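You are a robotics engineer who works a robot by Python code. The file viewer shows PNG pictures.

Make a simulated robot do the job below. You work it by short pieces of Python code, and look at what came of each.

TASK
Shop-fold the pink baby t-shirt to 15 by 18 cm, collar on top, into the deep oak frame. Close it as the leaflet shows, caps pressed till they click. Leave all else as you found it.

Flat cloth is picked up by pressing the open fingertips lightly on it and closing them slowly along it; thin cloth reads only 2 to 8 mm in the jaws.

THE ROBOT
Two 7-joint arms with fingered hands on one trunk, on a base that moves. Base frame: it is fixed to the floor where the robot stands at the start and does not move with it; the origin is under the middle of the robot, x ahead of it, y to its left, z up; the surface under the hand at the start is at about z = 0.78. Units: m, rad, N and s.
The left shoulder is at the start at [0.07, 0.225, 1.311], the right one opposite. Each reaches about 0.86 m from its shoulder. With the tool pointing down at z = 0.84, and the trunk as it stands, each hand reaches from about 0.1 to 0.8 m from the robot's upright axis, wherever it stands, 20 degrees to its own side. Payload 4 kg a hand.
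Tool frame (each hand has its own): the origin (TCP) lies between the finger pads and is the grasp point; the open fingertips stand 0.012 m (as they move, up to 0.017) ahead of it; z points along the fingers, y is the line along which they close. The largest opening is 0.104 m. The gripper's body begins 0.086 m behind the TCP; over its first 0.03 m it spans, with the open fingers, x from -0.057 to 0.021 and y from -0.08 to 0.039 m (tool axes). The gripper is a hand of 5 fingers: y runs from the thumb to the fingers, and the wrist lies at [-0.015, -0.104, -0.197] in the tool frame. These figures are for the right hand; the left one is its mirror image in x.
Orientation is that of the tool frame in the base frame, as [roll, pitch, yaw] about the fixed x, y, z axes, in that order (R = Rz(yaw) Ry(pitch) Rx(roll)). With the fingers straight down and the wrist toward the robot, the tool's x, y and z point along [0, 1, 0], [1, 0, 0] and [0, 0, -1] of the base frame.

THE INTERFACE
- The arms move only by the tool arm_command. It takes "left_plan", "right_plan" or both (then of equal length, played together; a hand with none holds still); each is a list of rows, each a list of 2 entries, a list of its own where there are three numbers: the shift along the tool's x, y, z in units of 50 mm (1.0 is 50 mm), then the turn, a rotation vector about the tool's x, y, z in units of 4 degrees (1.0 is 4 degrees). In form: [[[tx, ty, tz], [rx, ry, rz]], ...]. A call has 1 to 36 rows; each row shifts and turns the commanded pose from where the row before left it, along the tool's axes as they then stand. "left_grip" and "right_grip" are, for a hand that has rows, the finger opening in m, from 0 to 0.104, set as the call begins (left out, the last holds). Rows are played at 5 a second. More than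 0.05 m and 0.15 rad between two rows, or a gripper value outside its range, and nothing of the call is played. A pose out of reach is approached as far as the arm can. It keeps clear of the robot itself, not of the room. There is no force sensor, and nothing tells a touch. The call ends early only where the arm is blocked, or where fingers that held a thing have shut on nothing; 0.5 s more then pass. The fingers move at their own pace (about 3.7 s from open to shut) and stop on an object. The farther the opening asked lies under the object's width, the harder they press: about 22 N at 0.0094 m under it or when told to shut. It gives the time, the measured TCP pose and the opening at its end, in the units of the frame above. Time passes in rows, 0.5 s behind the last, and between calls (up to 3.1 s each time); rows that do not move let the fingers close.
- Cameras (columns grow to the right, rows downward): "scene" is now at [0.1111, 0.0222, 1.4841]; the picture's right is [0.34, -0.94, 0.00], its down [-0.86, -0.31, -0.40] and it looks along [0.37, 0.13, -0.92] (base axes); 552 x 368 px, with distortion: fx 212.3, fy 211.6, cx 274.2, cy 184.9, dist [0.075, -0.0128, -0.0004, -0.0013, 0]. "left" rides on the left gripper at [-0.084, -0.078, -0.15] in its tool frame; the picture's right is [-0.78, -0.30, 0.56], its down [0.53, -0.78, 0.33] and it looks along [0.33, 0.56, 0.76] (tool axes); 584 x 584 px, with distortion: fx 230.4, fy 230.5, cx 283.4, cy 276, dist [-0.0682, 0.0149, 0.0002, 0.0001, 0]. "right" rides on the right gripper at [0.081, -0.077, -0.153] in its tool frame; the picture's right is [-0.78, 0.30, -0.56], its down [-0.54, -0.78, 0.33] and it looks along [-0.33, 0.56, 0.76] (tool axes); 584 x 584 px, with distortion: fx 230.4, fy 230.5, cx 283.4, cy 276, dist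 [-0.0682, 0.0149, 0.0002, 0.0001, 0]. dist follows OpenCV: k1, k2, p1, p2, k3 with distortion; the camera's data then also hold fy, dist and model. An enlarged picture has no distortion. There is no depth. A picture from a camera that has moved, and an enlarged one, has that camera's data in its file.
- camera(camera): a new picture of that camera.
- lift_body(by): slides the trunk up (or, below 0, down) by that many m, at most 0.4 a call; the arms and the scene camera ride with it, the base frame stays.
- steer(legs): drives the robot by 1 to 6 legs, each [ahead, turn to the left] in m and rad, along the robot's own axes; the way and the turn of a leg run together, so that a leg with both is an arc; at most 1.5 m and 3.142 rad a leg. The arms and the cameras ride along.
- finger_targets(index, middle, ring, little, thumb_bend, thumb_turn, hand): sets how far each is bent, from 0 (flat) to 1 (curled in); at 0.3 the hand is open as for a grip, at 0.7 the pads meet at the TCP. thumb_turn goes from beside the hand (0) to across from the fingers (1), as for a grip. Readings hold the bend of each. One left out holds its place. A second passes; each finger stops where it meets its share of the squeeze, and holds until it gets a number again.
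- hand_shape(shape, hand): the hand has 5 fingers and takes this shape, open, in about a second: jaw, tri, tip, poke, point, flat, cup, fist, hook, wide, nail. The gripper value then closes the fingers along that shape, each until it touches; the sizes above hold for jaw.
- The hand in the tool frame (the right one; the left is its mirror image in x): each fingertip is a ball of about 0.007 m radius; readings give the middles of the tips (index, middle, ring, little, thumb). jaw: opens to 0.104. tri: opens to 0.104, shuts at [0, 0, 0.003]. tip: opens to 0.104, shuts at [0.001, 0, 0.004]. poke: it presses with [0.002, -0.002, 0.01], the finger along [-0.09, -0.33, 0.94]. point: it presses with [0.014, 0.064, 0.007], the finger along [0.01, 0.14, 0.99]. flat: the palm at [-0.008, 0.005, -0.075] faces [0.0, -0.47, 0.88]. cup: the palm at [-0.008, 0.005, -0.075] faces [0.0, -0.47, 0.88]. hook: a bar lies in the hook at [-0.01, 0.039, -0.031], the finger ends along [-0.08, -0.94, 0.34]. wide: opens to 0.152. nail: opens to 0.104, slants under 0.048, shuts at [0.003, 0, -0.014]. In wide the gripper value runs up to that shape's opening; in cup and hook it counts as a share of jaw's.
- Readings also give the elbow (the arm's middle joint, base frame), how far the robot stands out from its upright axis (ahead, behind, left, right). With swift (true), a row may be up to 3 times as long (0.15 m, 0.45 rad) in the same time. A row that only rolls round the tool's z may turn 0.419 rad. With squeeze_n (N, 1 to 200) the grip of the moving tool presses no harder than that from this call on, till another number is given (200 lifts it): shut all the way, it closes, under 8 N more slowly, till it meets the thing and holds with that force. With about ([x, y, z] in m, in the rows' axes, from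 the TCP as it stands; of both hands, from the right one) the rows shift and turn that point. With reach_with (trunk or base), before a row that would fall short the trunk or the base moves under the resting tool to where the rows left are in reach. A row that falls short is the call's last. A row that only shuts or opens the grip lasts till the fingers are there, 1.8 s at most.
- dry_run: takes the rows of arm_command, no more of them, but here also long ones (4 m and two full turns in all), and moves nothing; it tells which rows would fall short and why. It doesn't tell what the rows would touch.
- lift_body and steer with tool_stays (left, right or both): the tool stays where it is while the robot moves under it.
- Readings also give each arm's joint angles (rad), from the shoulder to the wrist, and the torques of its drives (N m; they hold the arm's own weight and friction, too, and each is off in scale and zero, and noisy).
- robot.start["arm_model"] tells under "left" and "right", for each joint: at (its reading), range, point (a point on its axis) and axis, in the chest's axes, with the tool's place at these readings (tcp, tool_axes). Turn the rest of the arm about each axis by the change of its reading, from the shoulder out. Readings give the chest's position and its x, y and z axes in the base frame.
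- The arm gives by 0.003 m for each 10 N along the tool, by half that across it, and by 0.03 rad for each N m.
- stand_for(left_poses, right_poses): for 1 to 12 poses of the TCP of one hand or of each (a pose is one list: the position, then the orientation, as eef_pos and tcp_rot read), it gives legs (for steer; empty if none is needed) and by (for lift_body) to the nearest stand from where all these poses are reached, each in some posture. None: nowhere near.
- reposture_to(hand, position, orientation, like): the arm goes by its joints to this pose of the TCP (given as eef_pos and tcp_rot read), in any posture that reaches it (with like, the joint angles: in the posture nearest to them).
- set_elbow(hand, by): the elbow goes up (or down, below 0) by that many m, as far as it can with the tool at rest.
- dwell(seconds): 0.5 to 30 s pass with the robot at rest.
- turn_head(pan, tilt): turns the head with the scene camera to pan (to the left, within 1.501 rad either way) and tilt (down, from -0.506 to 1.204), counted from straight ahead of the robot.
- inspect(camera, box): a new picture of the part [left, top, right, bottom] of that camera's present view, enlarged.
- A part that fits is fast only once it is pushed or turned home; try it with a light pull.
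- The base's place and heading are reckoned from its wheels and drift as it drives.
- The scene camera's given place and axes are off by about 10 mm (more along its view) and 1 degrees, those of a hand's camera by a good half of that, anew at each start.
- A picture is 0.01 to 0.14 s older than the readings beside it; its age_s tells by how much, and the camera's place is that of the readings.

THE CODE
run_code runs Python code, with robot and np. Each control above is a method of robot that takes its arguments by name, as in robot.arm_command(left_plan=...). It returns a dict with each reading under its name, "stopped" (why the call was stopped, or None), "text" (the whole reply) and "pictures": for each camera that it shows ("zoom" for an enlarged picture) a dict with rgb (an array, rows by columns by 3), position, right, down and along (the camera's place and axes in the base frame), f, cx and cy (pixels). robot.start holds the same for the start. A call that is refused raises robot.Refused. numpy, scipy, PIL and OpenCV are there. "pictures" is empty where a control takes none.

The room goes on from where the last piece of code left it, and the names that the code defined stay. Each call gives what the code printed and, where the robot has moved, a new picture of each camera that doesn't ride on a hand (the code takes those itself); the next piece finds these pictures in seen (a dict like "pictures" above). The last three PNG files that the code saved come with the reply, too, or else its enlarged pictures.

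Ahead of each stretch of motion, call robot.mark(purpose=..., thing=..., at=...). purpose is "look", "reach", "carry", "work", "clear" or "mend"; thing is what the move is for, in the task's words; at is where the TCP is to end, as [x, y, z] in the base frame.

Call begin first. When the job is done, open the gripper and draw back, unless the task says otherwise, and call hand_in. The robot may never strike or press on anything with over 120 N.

Request:
begin()

```text
The code runs in /workdir/runs/start0.
time_s: 0.0
left_eef_pos: [0.41, 0.382, 1.069]
left_tcp_rot: [-3.142, 0.0, 1.571]
left_gripper_width: 0.1036
left_shape: jaw
left_bend: [0.3, 0.3, 0.3, 0.3, 0.3, 0.97]
left_fingertips: [[-0.0057, 0.0582, 0.0033], [0.0109, 0.0591, 0.0033], [0.0281, 0.0601, -0.0005], [0.0425, 0.0574, -0.0191], [-0.0008, -0.0588, 0.0019]]
left_joint angles: [-0.211, 0.941, 0.415, 2.314, 0.915, -1.48, 0.382]
left_joint torques: [4.76, 10.27, 4.77, 2.29, -0.19, 0.66, -0.09]
left_elbow: [0.049, 0.497, 1.123]
right_eef_pos: [0.3718, 0.033, 1.0096]
right_tcp_rot: [3.142, 0.002, 1.569]
right_gripper_width: 0.1036
right_shape: jaw
right_bend: [0.3, 0.3, 0.3, 0.3, 0.3, 0.97]
right_fingertips: [[0.0067, 0.058, 0.0032], [-0.0108, 0.0593, 0.0043], [-0.028, 0.0597, -0.0002], [-0.0426, 0.0569, -0.0189], [0.0006, -0.0591, 0.0017]]
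right_joint angles: [0.178, -0.127, -0.904, 2.189, -0.475, -1.937, 0.646]
right_joint torques: [6.12, -6.06, 0.1, 4.83, -0.36, 0.8, 0.0]
right_elbow: [0.14, -0.167, 0.993]
trunk travel left (down, up): [-0.806, 0.134]
robot x, y, heading: [-0.0009, -0.0019, -0.004]
stands out: [0.49, 0.27, 0.58, 0.31]
chest position: [0.0001, 0.0004, 1.3107]
chest axes: [[1.0, 0.0, -0.0001], [0.0, 1.0, -0.0002], [0.0001, 0.0002, 1.0]]
head pan, tilt: [0.342, 1.162]
at 0 s; pictures: scene
```

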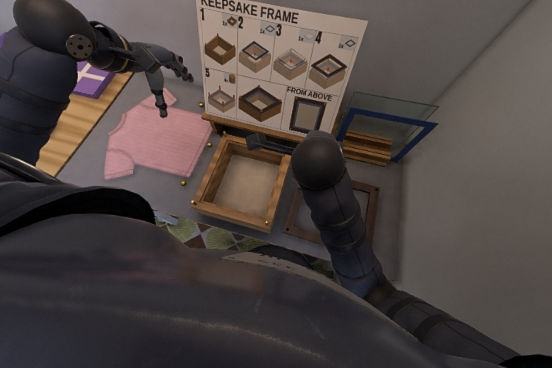

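```python
import json
from PIL import Image
print(robot.start.keys())
print(robot.start['text'])
print(robot.start['arm_model'])
s=robot.start['pictures']['scene']
print({k:v for k,v in s.items() if k!='rgb'})
r=robot.inspect(camera='scene',box=[190,0,380,150])
z=r['pictures']['zoom']
print({k:v for k,v in z.items() if k!='rgb'}, z['rgb'].shape)
Image.fromarray(z['rgb']).save('a.png')
r=robot.camera(camera='left'); Image.fromarray(r['pictures']['left']['rgb']).save('b.png')
r=robot.camera(camera='right'); Image.fromarray(r['pictures']['right']['rgb']).save('c.png')
```

```text
dict_keys(['stopped', 'text', 'time_s', 'left_eef_pos', 'left_tcp_rot', 'left_gripper_width', 'left_shape', 'left_bend', 'left_fingertips', 'left_joint angles', 'left_joint torques', 'left_elbow', 'right_eef_pos', 'right_tcp_rot', 'right_gripper_width', 'right_shape', 'right_bend', 'right_fingertips', 'right_joint angles', 'right_joint torques', 'right_elbow', 'trunk travel left (down, up)', 'robot x, y, heading', 'stands out', 'chest position', 'chest axes', 'head pan, tilt', 'pictures', 'arm_model'])
time_s: 0.0
left_eef_pos: [0.41, 0.382, 1.069]
left_tcp_rot: [-3.142, 0.0, 1.571]
left_gripper_width: 0.1036
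left_shape: jaw
left_bend: [0.3, 0.3, 0.3, 0.3, 0.3, 0.97]
left_fingertips: [[-0.0057, 0.0582, 0.0033], [0.0109, 0.0591, 0.0033], [0.0281, 0.0601, -0.0005], [0.0425, 0.0574, -0.0191], [-0.0008, -0.0588, 0.0019]]
left_joint angles: [-0.211, 0.941, 0.415, 2.314, 0.915, -1.48, 0.382]
left_joint torques: [4.76, 10.27, 4.77, 2.29, -0.19, 0.66, -0.09]
left_elbow: [0.049, 0.497, 1.123]
right_eef_pos: [0.3718, 0.033, 1.0096]
right_tcp_rot: [3.142, 0.002, 1.569]
right_gripper_width: 0.1036
right_shape: jaw
right_bend: [0.3, 0.3, 0.3, 0.3, 0.3, 0.97]
right_fingertips: [[0.0067, 0.058, 0.0032], [-0.0108, 0.0593, 0.0043], [-0.028, 0.0597, -0.0002], [-0.0426, 0.0569, -0.0189], [0.0006, -0.0591, 0.0017]]
right_joint angles: [0.178, -0.127, -0.904, 2.189, -0.475, -1.937, 0.646]
right_joint torques: [6.12, -6.06, 0.1, 4.83, -0.36, 0.8, 0.0]
right_elbow: [0.14, -0.167, 0.993]
trunk travel left (down, up): [-0.806, 0.134]
robot x, y, heading: [-0.0009, -0.0019, -0.004]
stands out: [0.49, 0.27, 0.58, 0.31]
chest position: [0.0001, 0.0004, 1.3107]
chest axes: [[1.0, 0.0, -0.0001], [0.0, 1.0, -0.0002], [0.0001, 0.0002, 1.0]]
head pan, tilt: [0.342, 1.162]
{'left': {'at': [-0.21031, 0.94038, 0.41609, 2.31361, 0.9149, -1.48091, 0.38135], 'range': [[-1.15192, 2.96706], [-0.40143, 2.56563], [-2.56563, 2.56563], [0.03491, 2.51327], [-2.86234, 2.86234], [-2.00713, 2.00713], [-3.00197, 3.00197]], 'point': [[0.0699, 0.1547, 0.0001], [0.0699, 0.2247, 0.0001], [0.0577, 0.3047, -0.0569], [0.0485, 0.4961, -0.1875], [0.1383, 0.4744, -0.1462], [0.3053, 0.3962, -0.0441], [0.3384, 0.3963, -0.088]], 'axis': [[0.0, -1.0, -0.0002], [0.978, 0.0, -0.2087], [0.1231, -0.8079, 0.5764], [0.241, -0.5391, -0.807], [-0.7923, 0.371, -0.4844], [-0.2972, -0.928, -0.2246], [-0.6019, -0.0005, 0.7986]], 'slides': [False, False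, False, False, False, False, False], 'tcp': [0.4098, 0.3813, -0.2413], 'tool_axes': [[-0.0001, 1.0, 0.0006], [1.0, 0.0001, 0.0001], [0.0001, 0.0006, -1.0]]}, 'right': {'at': [0.1775, -0.12793, -0.90443, 2.18794, -0.47456, -1.93749, 0.6449], 'range': [[-1.15192, 2.96706], [-0.40143, 2.56563], [-2.56563, 2.56563], [0.03491, 2.51327], [-2.86234, 2.86234], [-2.00713, 2.00713], [-3.00197, 3.00197]], 'point': [[0.0699, -0.1553, 0.0], [0.0699, -0.2253, 0.0], [0.0872, -0.2126, -0.0966], [0.1395, -0.1675, -0.318], [0.1869, -0.1007, -0.2586], [0.2671, 0.0178, -0.1037], [0.3002, 0.0177, -0.1476]], 'axis': [[0.0, -1.0, -0.0002], [-0.9843, 0.0, -0.1766], [0.1752, 0.1279, -0.9762], [0.7876, -0.6132, 0.061], [0.3804, 0.5617, 0.7347], [0.4791, -0.7992, 0.363], [0.6021, -0.0017, -0.7984]], 'slides': [False, False, False, False, False, False, False], 'tcp': [0.3716, 0.0324, -0.3009], 'tool_axes': [[0.0011, 1.0, -0.0013], [1.0, -0.0011, 0.0003], [0.0003, -0.0013, -1.0]]}}
{'position': array([0.1111, 0.0222, 1.4841]), 'right': array([ 3.360e-01, -9.419e-01,  2.000e-04]), 'down': array([-0.8647, -0.3085, -0.3965]), 'along': array([ 0.3735,  0.1331, -0.9181]), 'f': 212.3, 'cx': 274.2, 'cy': 184.9, 'fy': 211.6, 'dist': array([ 0.075 , -0.0128, -0.0004, -0.0013,  0.    ]), 'model': 'radial', 'age_s': 0.022}
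{'position': array([0.1111, 0.0222, 1.4841]), 'right': array([ 3.360e-01, -9.419e-01,  2.000e-04]), 'down': array([-0.8647, -0.3085, -0.3965]), 'along': array([ 0.3735,  0.1331, -0.9181]), 'f': 553.4, 'cx': 248.4, 'cy': 461.9, 'age_s': 0.022} (372, 552, 3)
at 0 s; pictures: a.png, b.png, c.png
```

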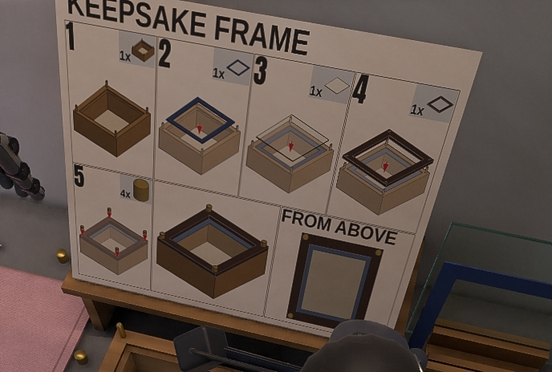

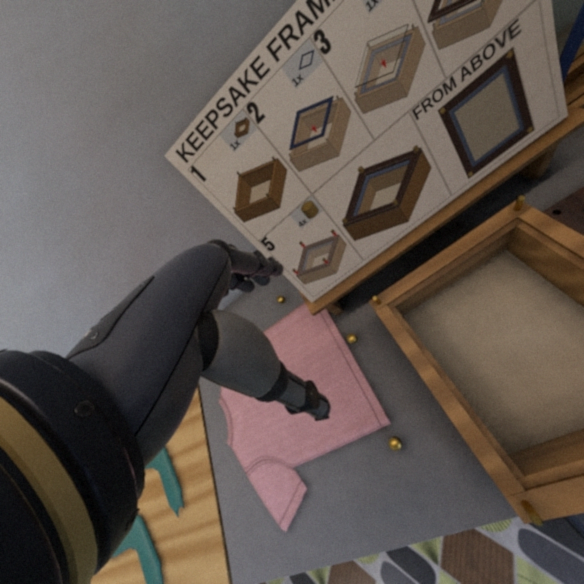

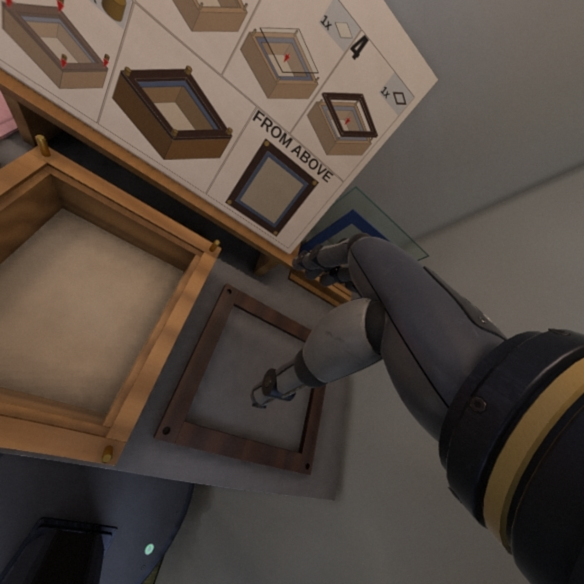

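```python
import pickle
def zoom(cam,box,name=None):
    r=robot.inspect(camera=cam,box=box); z=r['pictures']['zoom']
    if name: Image.fromarray(z['rgb']).save(name)
    return z
Z={}
Z['shirt0']=zoom('scene',[90,75,240,200],'a.png')
Z['box0']=zoom('scene',[170,115,320,240],'b.png')
Z['rack0']=zoom('scene',[320,80,455,180],'c.png')
for k,z in Z.items(): print({k:v for k,v in z.items() if k!='rgb'}, z['rgb'].shape)
```

```text
{'position': array([0.1111, 0.0222, 1.4841]), 'right': array([ 3.360e-01, -9.419e-01,  2.000e-04]), 'down': array([-0.8647, -0.3085, -0.3965]), 'along': array([ 0.3735,  0.1331, -0.9181]), 'f': 642.1, 'cx': 592.0, 'cy': 326.4, 'age_s': 0.022} (372, 552, 3)
{'position': array([0.1111, 0.0222, 1.4841]), 'right': array([ 3.360e-01, -9.419e-01,  2.000e-04]), 'down': array([-0.8647, -0.3085, -0.3965]), 'along': array([ 0.3735,  0.1331, -0.9181]), 'f': 635.4, 'cx': 360.7, 'cy': 207.7, 'age_s': 0.022} (372, 552, 3)
{'position': array([0.1111, 0.0222, 1.4841]), 'right': array([ 3.360e-01, -9.419e-01,  2.000e-04]), 'down': array([-0.8647, -0.3085, -0.3965]), 'along': array([ 0.3735,  0.1331, -0.9181]), 'f': 802.0, 'cx': -137.0, 'cy': 389.8, 'age_s': 0.022} (372, 552, 3)
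at 0 s; pictures: a.png, b.png, c.png
```

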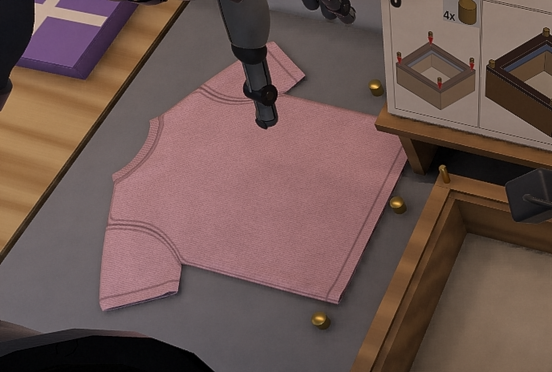

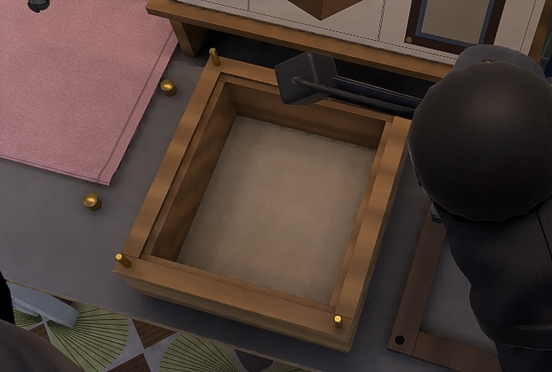

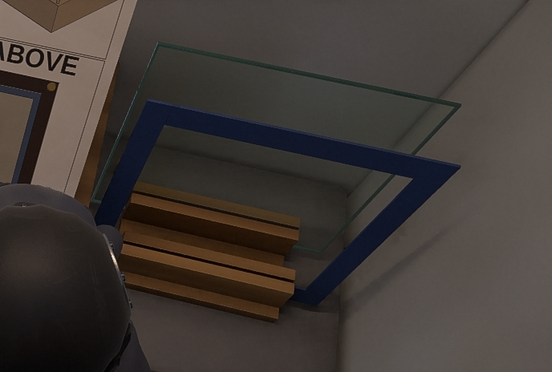

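```python
zoom('scene',[198,5,282,70],'a.png')
zoom('scene',[270,25,364,90],'b.png')
zoom('scene',[200,65,334,140],'c.png')
```

```text
at 0 s; pictures: a.png, b.png, c.png
```

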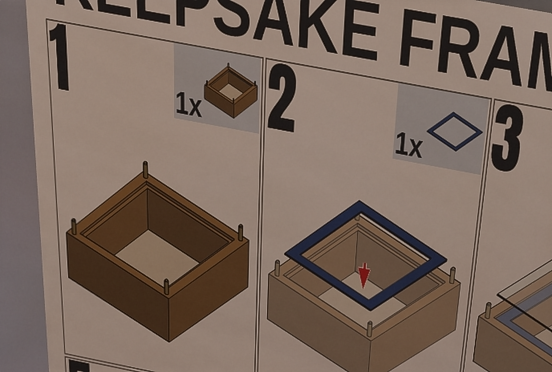

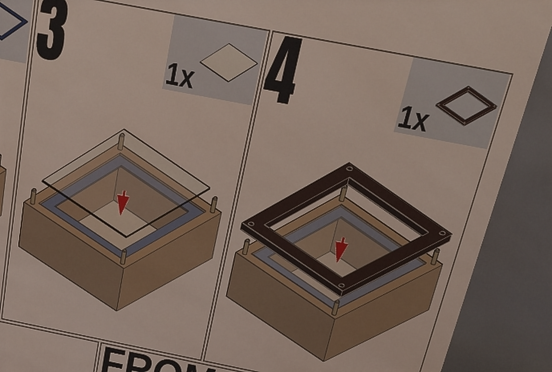

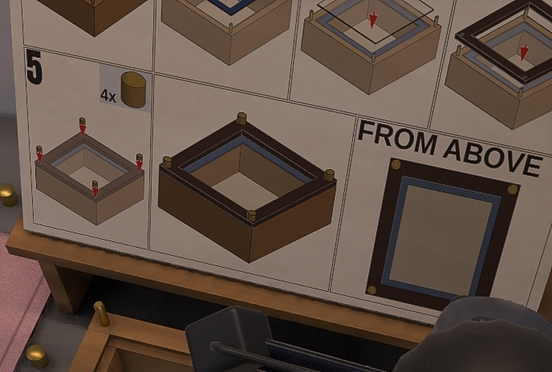

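```python
Z['L0']=zoom('left',[190,260,430,540],'a.png')
Z['R0']=zoom('right',[130,250,370,500],'b.png')
Z['R1']=zoom('right',[200,100,440,320],'c.png')
```

```text
at 0 s; pictures: a.png, b.png, c.png
```

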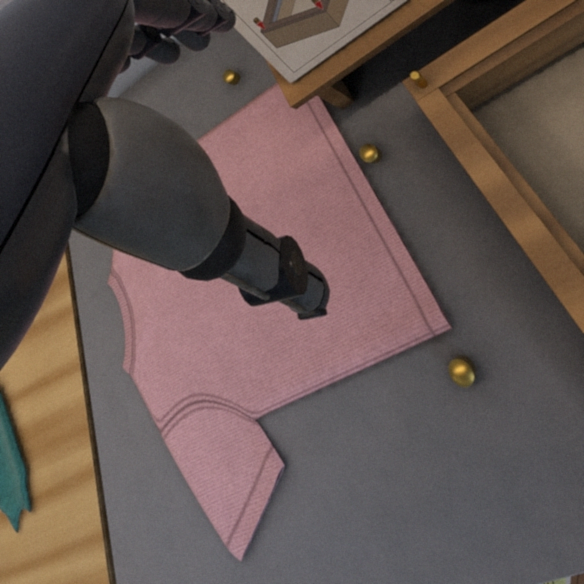

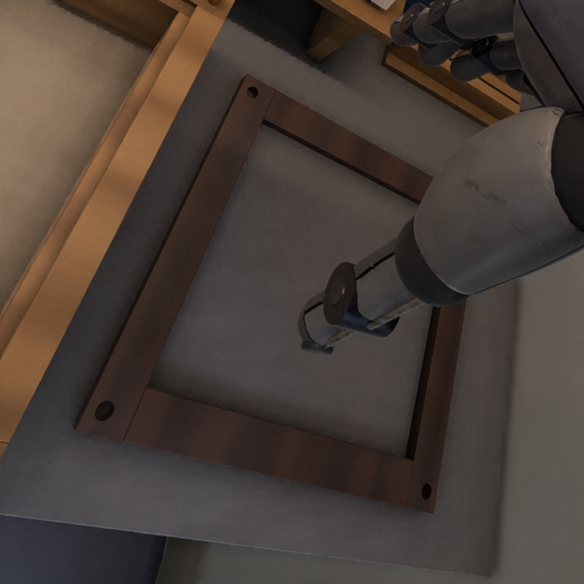

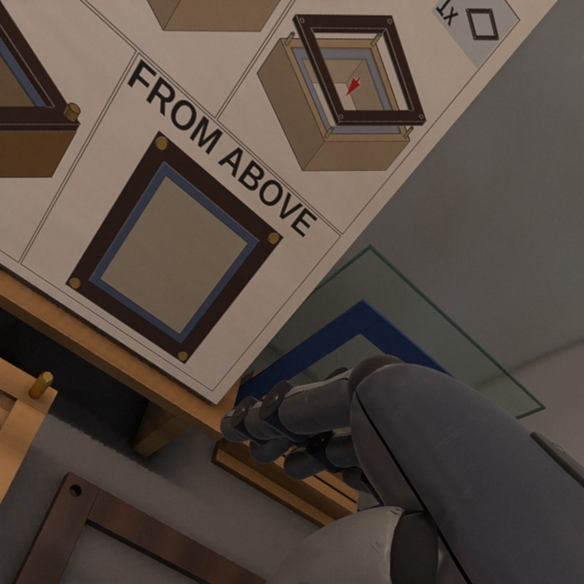

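```python
helpers = r'''
import numpy as np, cv2, pickle
from PIL import Image, ImageDraw
from scipy.spatial.transform import Rotation as Rot
np.set_printoptions(precision=4,suppress=True,linewidth=160)
def camR(c):
    R=np.array([c['right'],c['down'],c['along']],float)
    u,_,vt=np.linalg.svd(R); return u@vt
def proj(c,P):
    P=np.asarray(P,float); sh=P.shape[:-1]; P=P.reshape(-1,3)
    q=(P-np.array(c['position']))@camR(c).T
    x=q[:,0]/q[:,2]; y=q[:,1]/q[:,2]
    if c.get('dist') is not None:
        k1,k2,p1,p2,k3=c['dist']; r2=x*x+y*y
        f=1+k1*r2+k2*r2*r2+k3*r2**3
        xd=x*f+2*p1*x*y+p2*(r2+2*x*x); yd=y*f+p1*(r2+2*y*y)+2*p2*x*y
        bad=r2>3.5
        x,y=xd,yd; x[bad]=1e4
    u=c['f']*x+c['cx']; v=c.get('fy',c['f'])*y+c['cy']
    u[q[:,2]<0.01]=-1e4
    return np.stack([u,v],-1).reshape(*sh,2)
def ray(c,uv):
    x=(uv[0]-c['cx'])/c['f']; y=(uv[1]-c['cy'])/c.get('fy',c['f'])
    if c.get('dist') is not None:
        k1,k2,p1,p2,k3=c['dist']; x0,y0=x,y
        for _ in range(30):
            r2=x*x+y*y; f=1+k1*r2+k2*r2*r2+k3*r2**3
            x=(x0-2*p1*x*y-p2*(r2+2*x*x))/f; y=(y0-p1*(r2+2*y*y)-2*p2*x*y)/f
    d=camR(c).T@np.array([x,y,1.]); return np.array(c['position'],float), d/np.linalg.norm(d)
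def onz(c,uv,z):
    o,d=ray(c,uv); return o+d*(z-o[2])/d[2]
def onplane(c,uv,p,n):
    o,d=ray(c,uv); n=np.array(n,float); return o+d*((np.array(p)-o)@n)/(d@n)
def tri(obs):
    A=np.zeros((3,3)); b=np.zeros(3)
    rs=[ray(c,uv) for c,uv in obs]
    for o,d in rs:
        M=np.eye(3)-np.outer(d,d); A+=M; b+=M@o
    P=np.linalg.solve(A,b)
    return P,[round(float(np.linalg.norm(np.cross(P-o,d))),4) for o,d in rs]
def ortho(c,z,x0,x1,y0,y1,res=0.001,grid=0.05,gain=1.0):
    xs=np.arange(x1,x0,-res); ys=np.arange(y1,y0,-res)
    X,Y=np.meshgrid(xs,ys,indexing='ij')
    uv=proj(c,np.stack([X,Y,np.full_like(X,z)],-1)).astype(np.float32)
    im=cv2.remap(np.ascontiguousarray(c['rgb']),uv[...,0],uv[...,1],cv2.INTER_CUBIC)
    im=np.clip(im.astype(float)*gain,0,255).astype(np.uint8)
    if grid:
        ov=im.copy()
        for x in np.arange(np.ceil(x0/grid)*grid,x1,grid):
            r=int(round((x1-x)/res)); cv2.line(ov,(0,r),(im.shape[1],r),(0,255,255),1)
        for y in np.arange(np.ceil(y0/grid)*grid,y1,grid):
            r=int(round((y1-y)/res)); cv2.line(ov,(r,0),(r,im.shape[0]),(0,255,255),1)
        im=cv2.addWeighted(im,0.8,ov,0.2,0)
        for x in np.arange(np.ceil(x0/grid)*grid,x1,grid):
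            r=int(round((x1-x)/res)); cv2.putText(im,'%.2f'%x,(0,r-2),0,0.35,(255,255,0),1)
        for y in np.arange(np.ceil(y0/grid)*grid,y1,grid):
            r=int(round((y1-y)/res)); cv2.putText(im,'%.2f'%y,(r+1,10),0,0.35,(255,255,0),1)
    return im
def save(im,n): Image.fromarray(im).save(n)
def crop(c,box,s=4,gain=1.0,step=10):
    l,t,r,b=box
    im=cv2.resize(np.ascontiguousarray(c['rgb'][t:b,l:r]),None,fx=s,fy=s,interpolation=cv2.INTER_CUBIC)
    im=np.clip(im.astype(float)*gain,0,255).astype(np.uint8)
    for x in range(-(-l//step)*step,r,step):
        p=int((x-l+0.5)*s); cv2.line(im,(p,0),(p,6),(255,255,0),1); cv2.putText(im,str(x),(p-10,16),0,0.33,(255,255,0),1)
    for y in range(-(-t//step)*step,b,step):
        p=int((y-t+0.5)*s); cv2.line(im,(0,p),(6,p),(255,255,0),1); cv2.putText(im,str(y),(8,p+4),0,0.33,(255,255,0),1)
    return im
'''
open('helpers.py','w').write(helpers); exec(helpers)
S0=robot.camera(camera='scene')['pictures']['scene']
L0=robot.camera(camera='left')['pictures']['left']
R0=robot.camera(camera='right')['pictures']['right']
save(ortho(S0,0.78,0.1,0.9,-0.5,0.8,gain=1.4),'a.png')
save(ortho(L0,0.78,0.1,0.9,-0.5,0.8),'b.png')
save(ortho(R0,0.78,0.1,0.9,-0.5,0.8,gain=1.4),'c.png')
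```

```text
at 0 s; pictures: a.png, b.png, c.png
```

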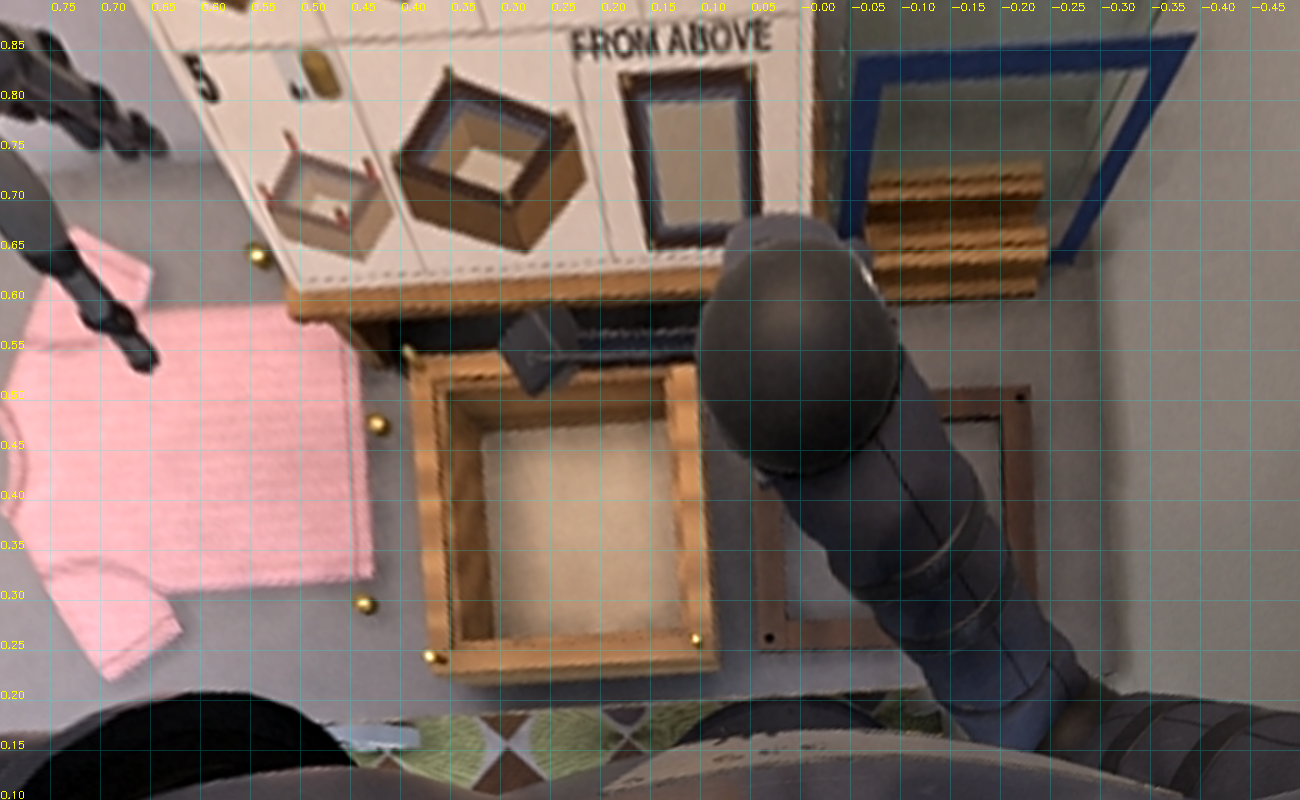

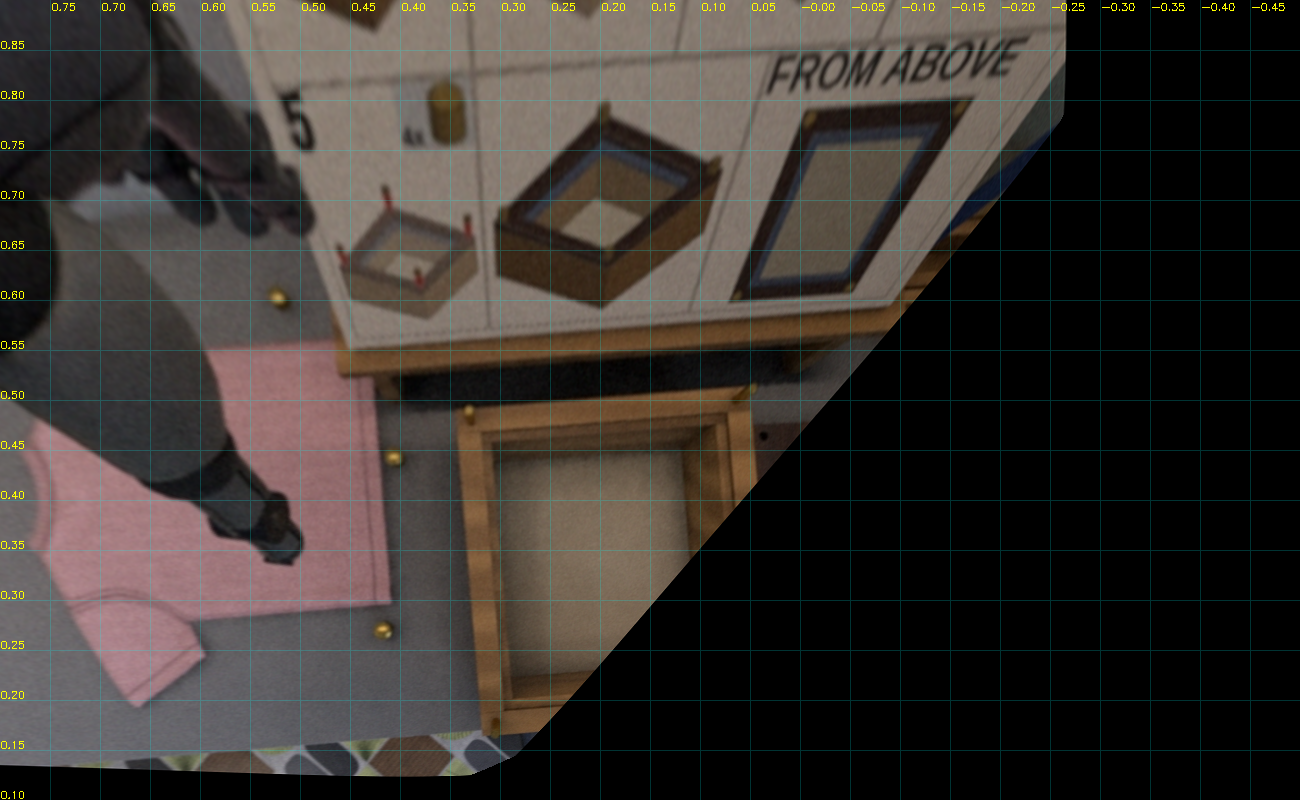

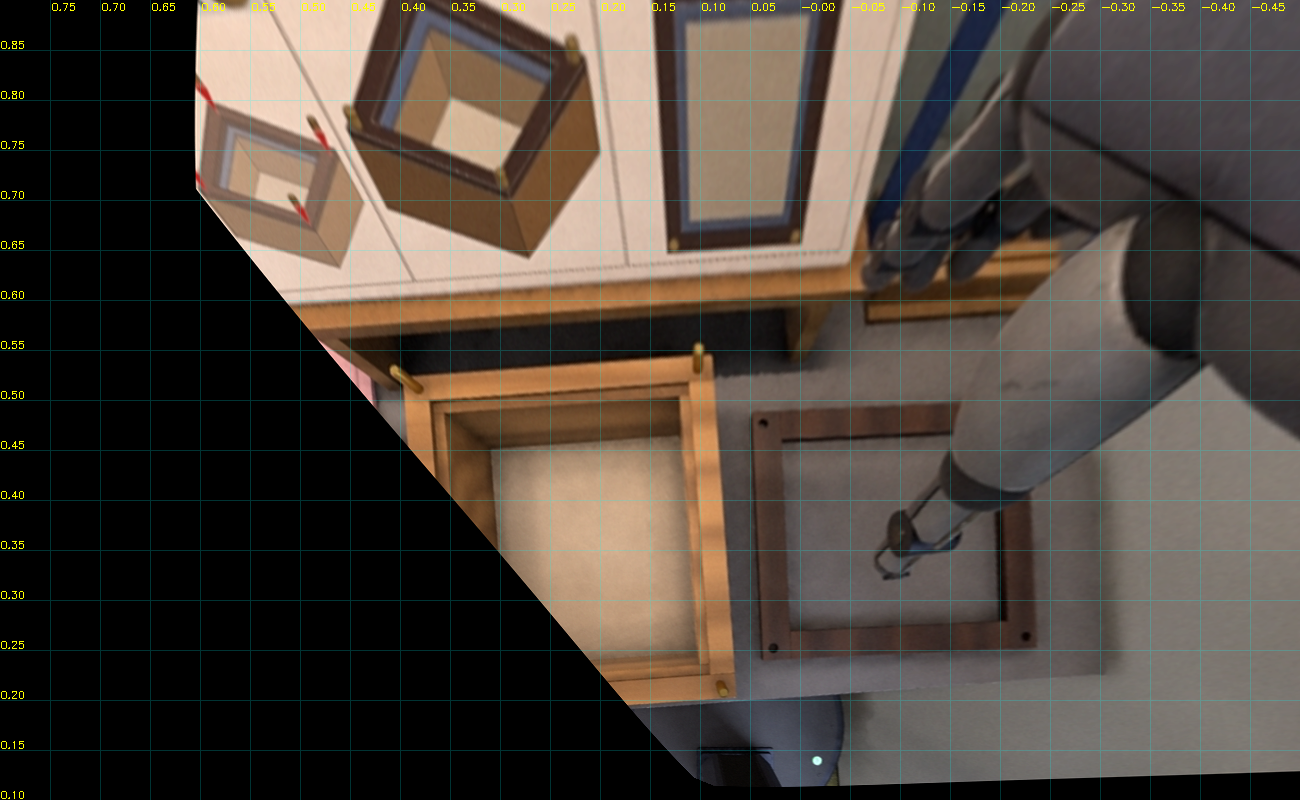

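```python
def gam(im,g=0.55): return (255*(im/255.)**g).astype(np.uint8)
z=zoom('left',[330,130,584,384]); save(gam(z['rgb']),'a.png')
z=zoom('right',[0,80,300,330]); save(gam(z['rgb']),'b.png')
z=zoom('scene',[95,100,165,190]); save(gam(z['rgb'],0.8),'c.png')
```

```text
at 0 s; pictures: a.png, b.png, c.png
```

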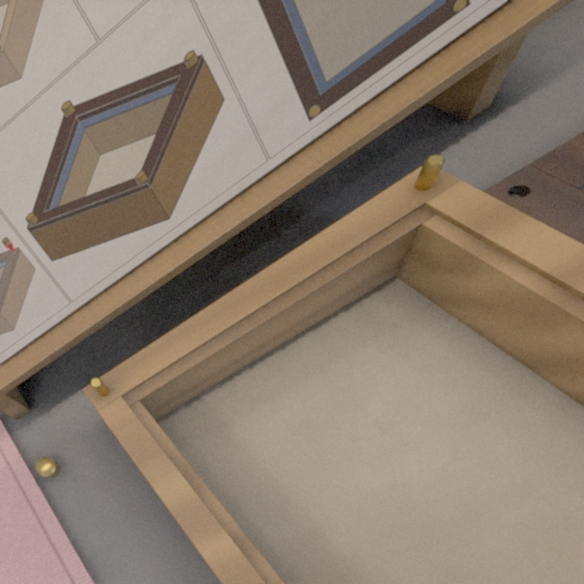

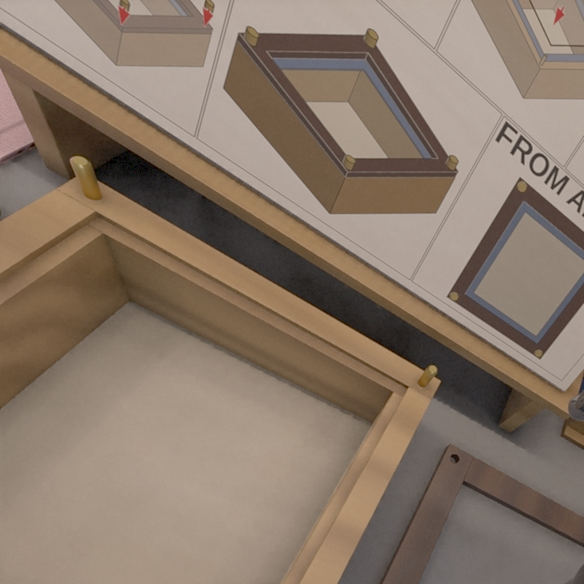

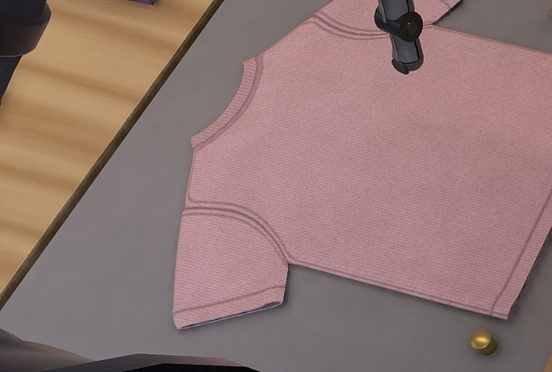

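```python
LOG=[]
def st(r):
    global ST
    ST=r
    return r
def snap(cam,tag=None):
    r=robot.camera(camera=cam); c=dict(r['pictures'][cam]); c['cam']=cam
    c['st']={k:v for k,v in r.items() if k not in('pictures','text')}
    if tag: PIC[tag]=c
    return c
PIC={}
snap('scene','S0'); snap('left','L0'); snap('right','R0')
print(PIC['S0']['st'].keys())
z=zoom('scene',[140,30,230,120]); save(gam(z['rgb'],0.7),'a.png')
robot.mark(purpose='look',thing='the room round the t-shirt and the fourth cap',at=[0.41,0.382,1.069])
r=st(robot.turn_head(pan=-0.6,tilt=0.85))
c=snap('scene','S1'); save(cv2.resize(gam(c['rgb'],0.7),None,fx=2,fy=2,interpolation=cv2.INTER_CUBIC),'b.png')
print(c['position'])
```

```text
dict_keys(['stopped', 'taken'])
[ 0.123  -0.0492  1.5082]
at 2 s; pictures: scene, a.png, b.png
```

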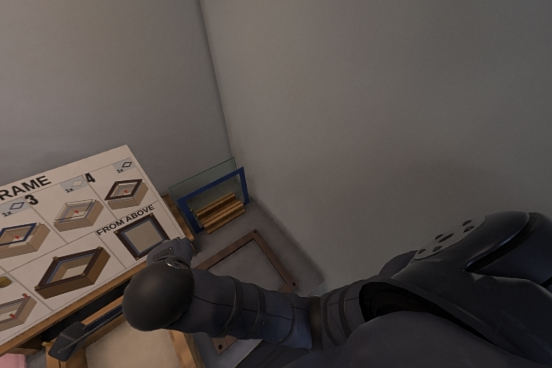

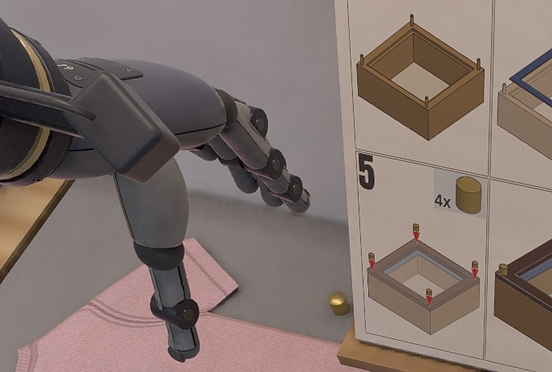

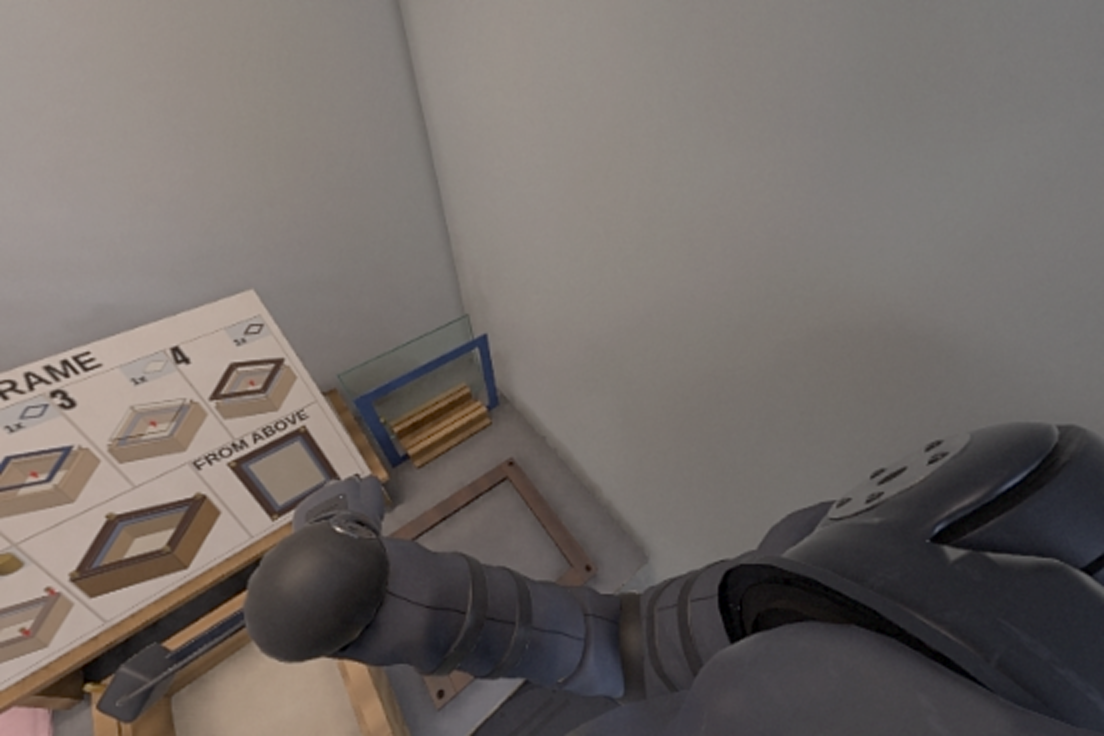

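```python
def zm(cam,box,tag=None):
    r=robot.inspect(camera=cam,box=box); c=dict(r['pictures']['zoom']); c['cam']=cam
    c['st']={k:v for k,v in ST.items() if k not in('pictures','text')}
    if tag: PIC[tag]=c
    return c
z=zm('scene',[160,150,280,240],'S1rack'); save(cv2.resize(gam(z['rgb'],0.6),None,fx=2,fy=2,interpolation=cv2.INTER_CUBIC),'a.png')
z=zm('scene',[180,210,340,360],'S1front'); save(cv2.resize(gam(z['rgb'],0.6),None,fx=2,fy=2,interpolation=cv2.INTER_CUBIC),'b.png')
r=st(robot.turn_head(pan=1.2,tilt=0.85))
c=snap('scene','S2'); save(cv2.resize(gam(c['rgb'],0.7),None,fx=2,fy=2,interpolation=cv2.INTER_CUBIC),'c.png')
print(c['position'])
```

```text
[0.082  0.0826 1.5082]
at 4 s; pictures: scene, a.png, b.png, c.png
```

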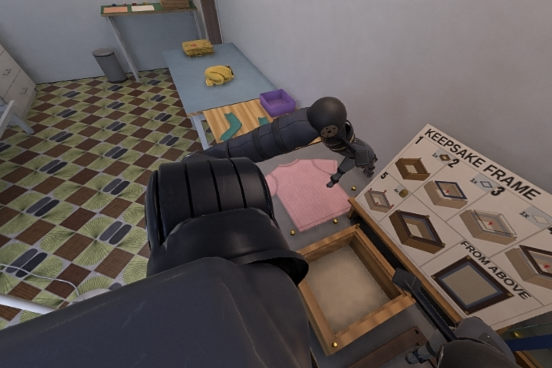

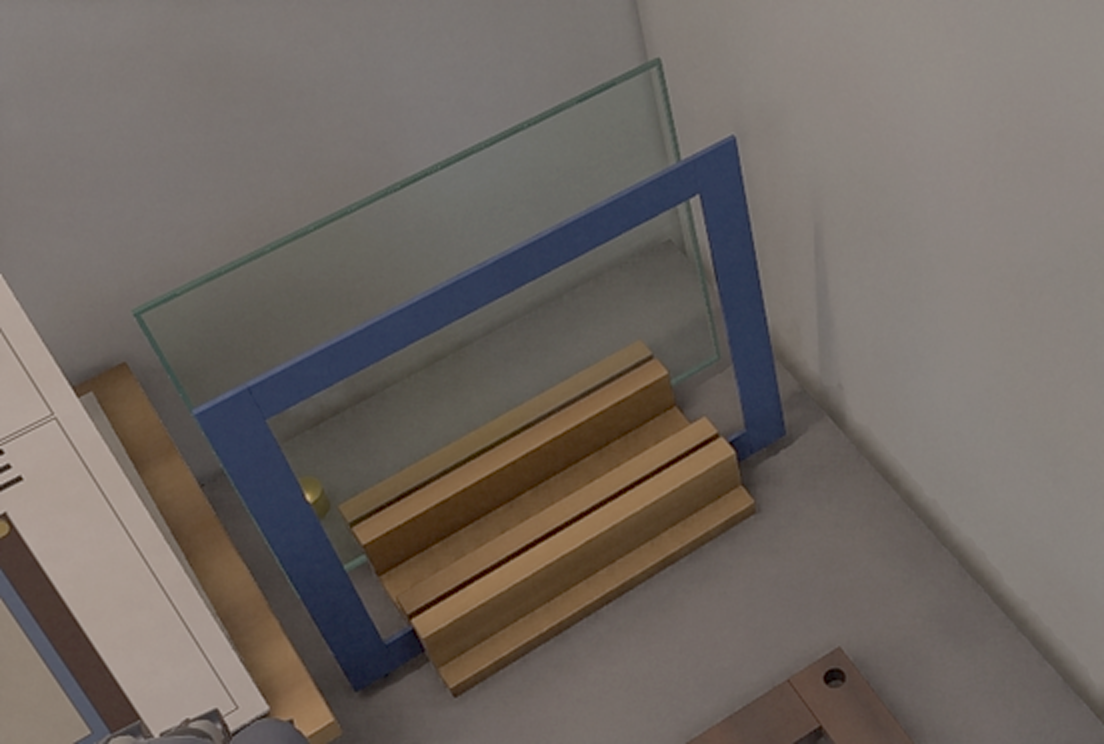

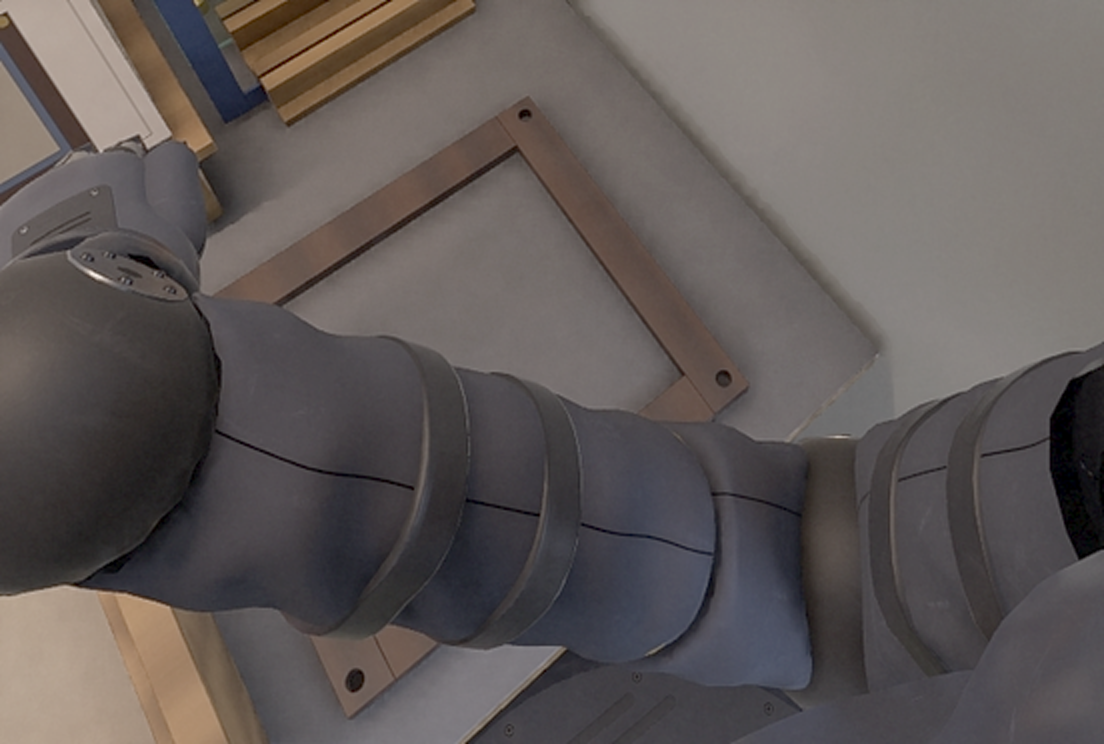

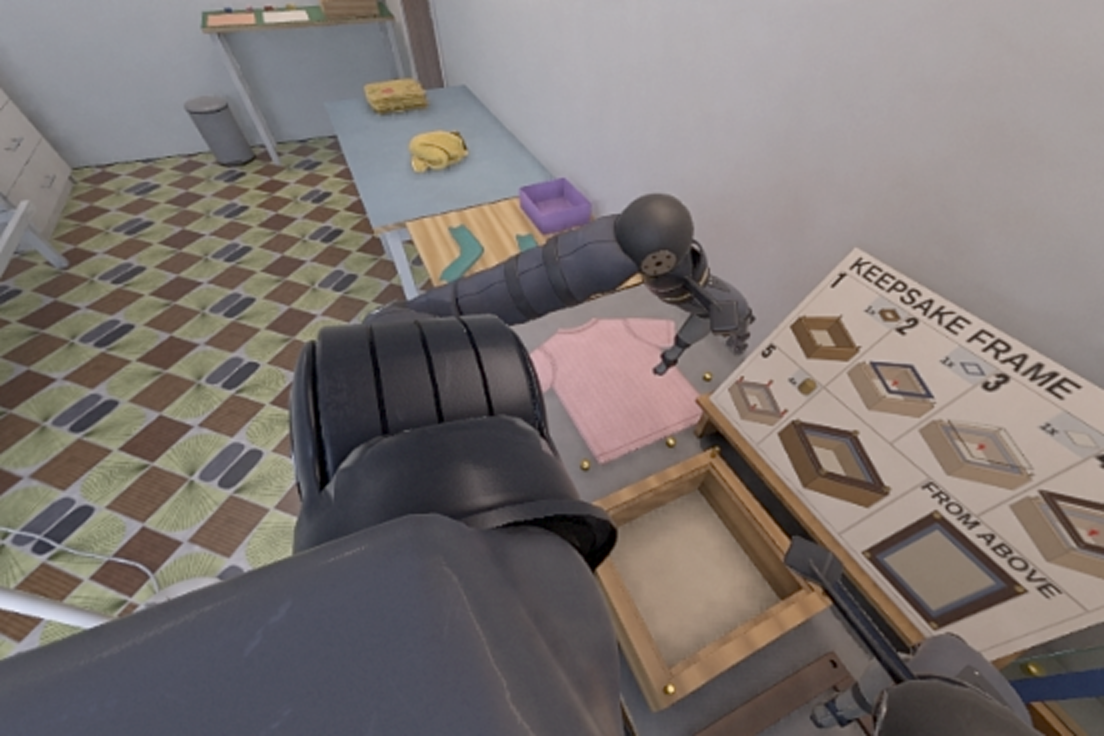

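```python
def up(im,s=2,g=0.7): return cv2.resize(gam(im,g),None,fx=s,fy=s,interpolation=cv2.INTER_CUBIC)
z=zm('scene',[255,145,385,245],'S2shirt'); save(up(z['rgb'],2,0.9),'a.png')
z=zm('scene',[280,210,440,365],'S2box'); save(up(z['rgb']),'b.png')
z=zm('scene',[0,220,160,330],'S2floor'); save(up(z['rgb']),'c.png')
z=zm('scene',[470,290,552,368],'S2cap')
for uv in [(92,295),(70,300),(110,290)]: print(onz(PIC['S2'],uv,0.03))
```

```text
[-0.8109  0.8564  0.03  ]
[-0.922   0.8749  0.03  ]
[-0.7173  0.8466  0.03  ]
at 4 s; pictures: a.png, b.png, c.png
```

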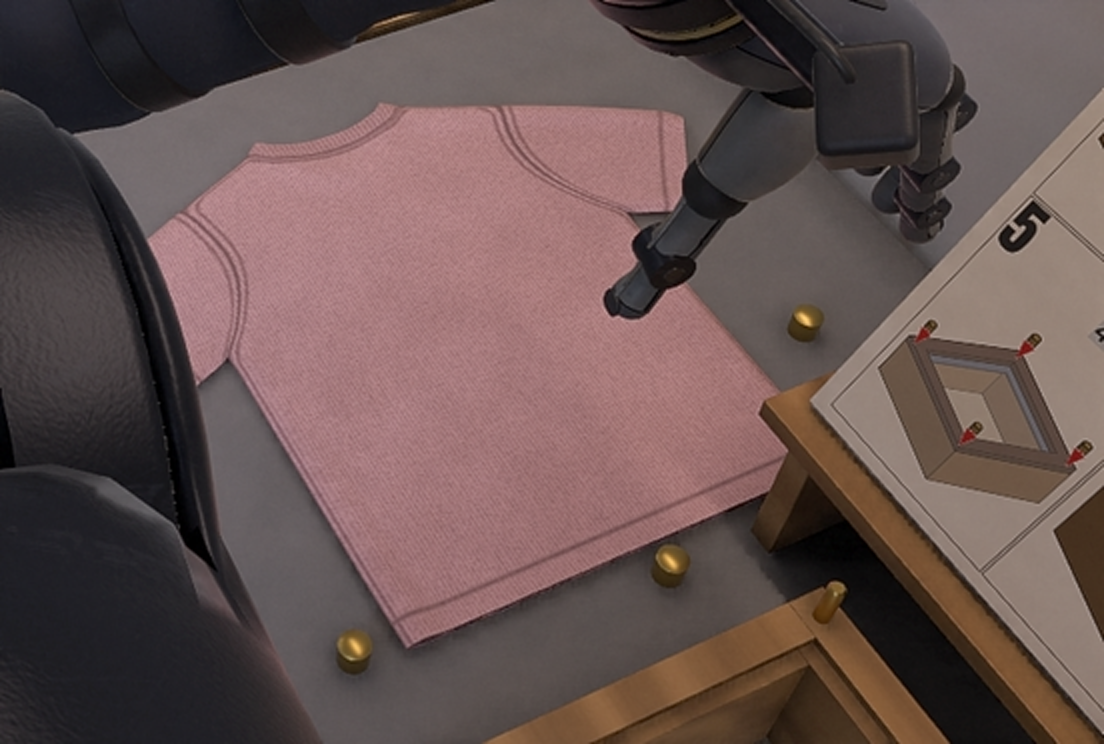

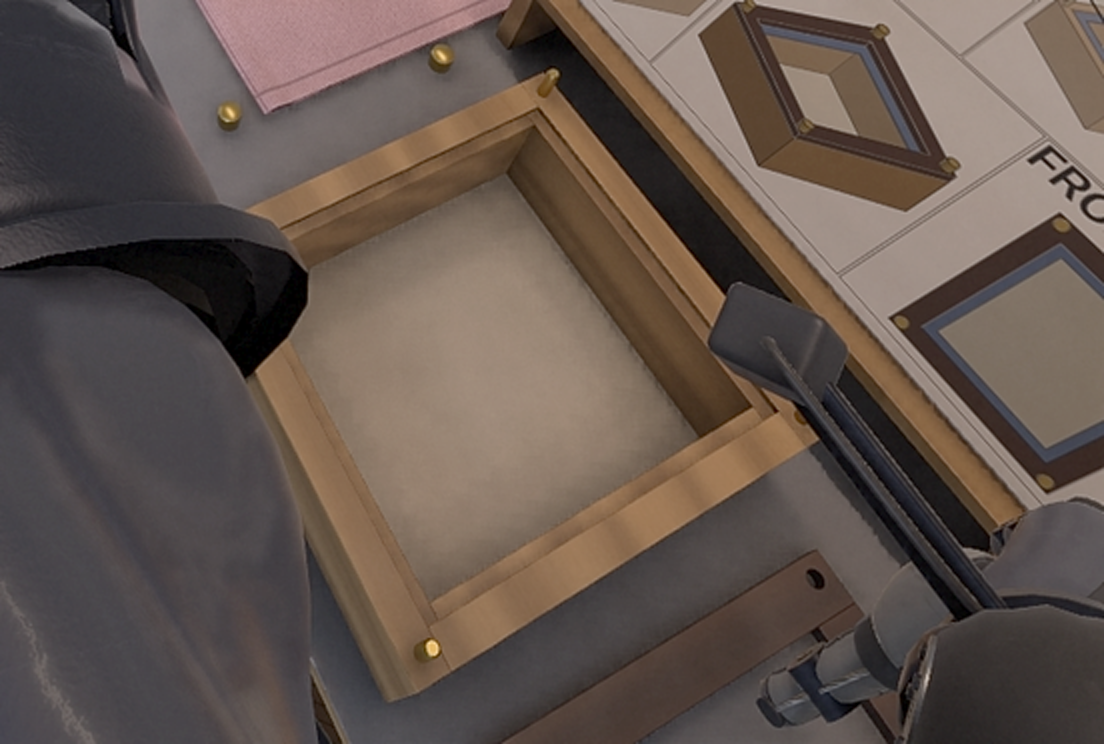

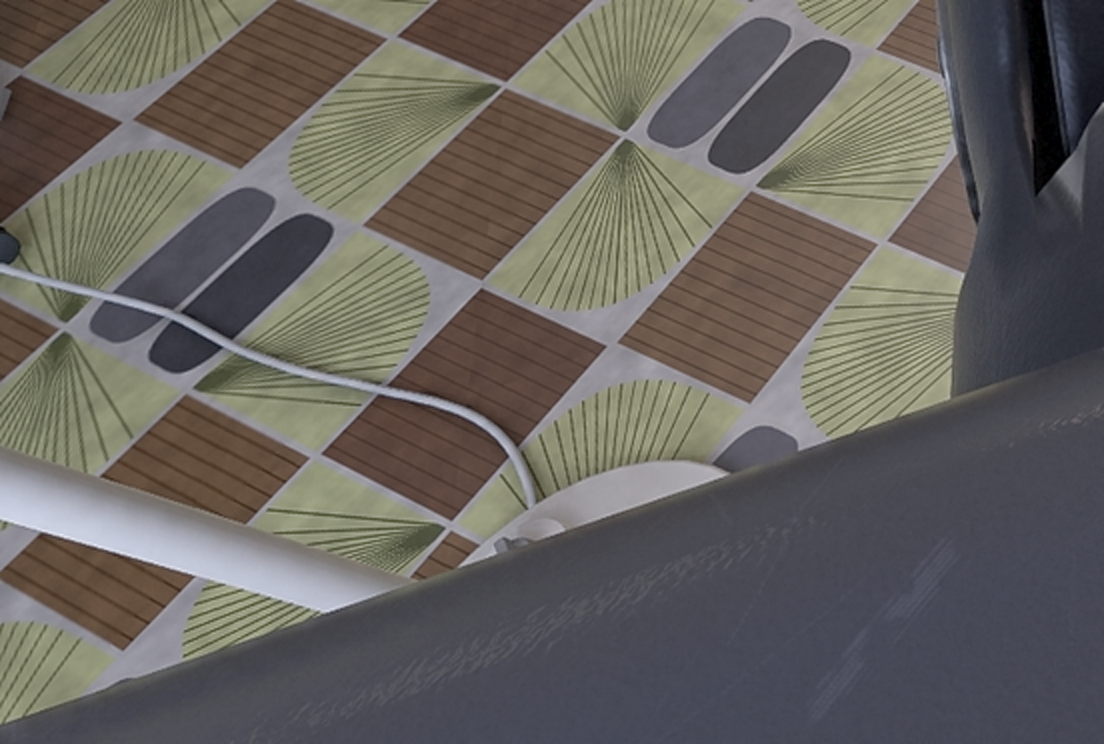

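```python
for k in ['shirt0','box0','rack0']:
    Z[k]=dict(Z[k]); Z[k]['cam']='scene'; PIC['S0'+k]=Z[k]
z=zm('left',[190,270,430,545],'L0shirt'); save(up(z['rgb'],2,0.8),'a.png')
z=zm('left',[360,180,584,540],'L0box'); save(up(z['rgb'],2,0.8),'b.png')
z=zm('right',[0,110,350,490],'R0box'); save(up(z['rgb'],2,0.7),'c.png')
print(ST['text'])
```

```text
time_s: 3.8
left_eef_pos: [0.41, 0.382, 1.069]
left_tcp_rot: [-3.142, 0.0, 1.571]
left_gripper_width: 0.1036
left_shape: jaw
left_bend: [0.3, 0.3, 0.3, 0.3, 0.3, 0.97]
left_fingertips: [[-0.0057, 0.0582, 0.0033], [0.0109, 0.0591, 0.0033], [0.0281, 0.0601, -0.0005], [0.0425, 0.0574, -0.0191], [-0.0008, -0.0588, 0.0019]]
left_joint angles: [-0.211, 0.941, 0.415, 2.314, 0.915, -1.48, 0.382]
left_joint torques: [4.86, 10.09, 4.76, 2.27, -0.19, 0.64, -0.1]
left_elbow: [0.049, 0.497, 1.123]
right_eef_pos: [0.3718, 0.033, 1.0096]
right_tcp_rot: [3.142, 0.002, 1.569]
right_gripper_width: 0.1036
right_shape: jaw
right_bend: [0.3, 0.3, 0.3, 0.3, 0.3, 0.97]
right_fingertips: [[0.0067, 0.058, 0.0032], [-0.0108, 0.0593, 0.0043], [-0.028, 0.0597, -0.0002], [-0.0426, 0.0569, -0.0189], [0.0006, -0.0591, 0.0017]]
right_joint angles: [0.178, -0.127, -0.904, 2.189, -0.475, -1.937, 0.646]
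right_joint torques: [5.99, -5.77, 0.17, 4.82, -0.35, 0.76, 0.03]
right_elbow: [0.14, -0.167, 0.993]
trunk travel left (down, up): [-0.806, 0.134]
robot x, y, heading: [-0.0009, -0.0019, -0.004]
stands out: [0.49, 0.27, 0.58, 0.31]
chest position: [0.0001, 0.0004, 1.3107]
chest axes: [[1.0, 0.0, -0.0001], [0.0, 1.0, -0.0002], [0.0001, 0.0002, 1.0]]
head pan, tilt: [1.201, 0.85]
at 4 s; pictures: a.png, b.png, c.png
```

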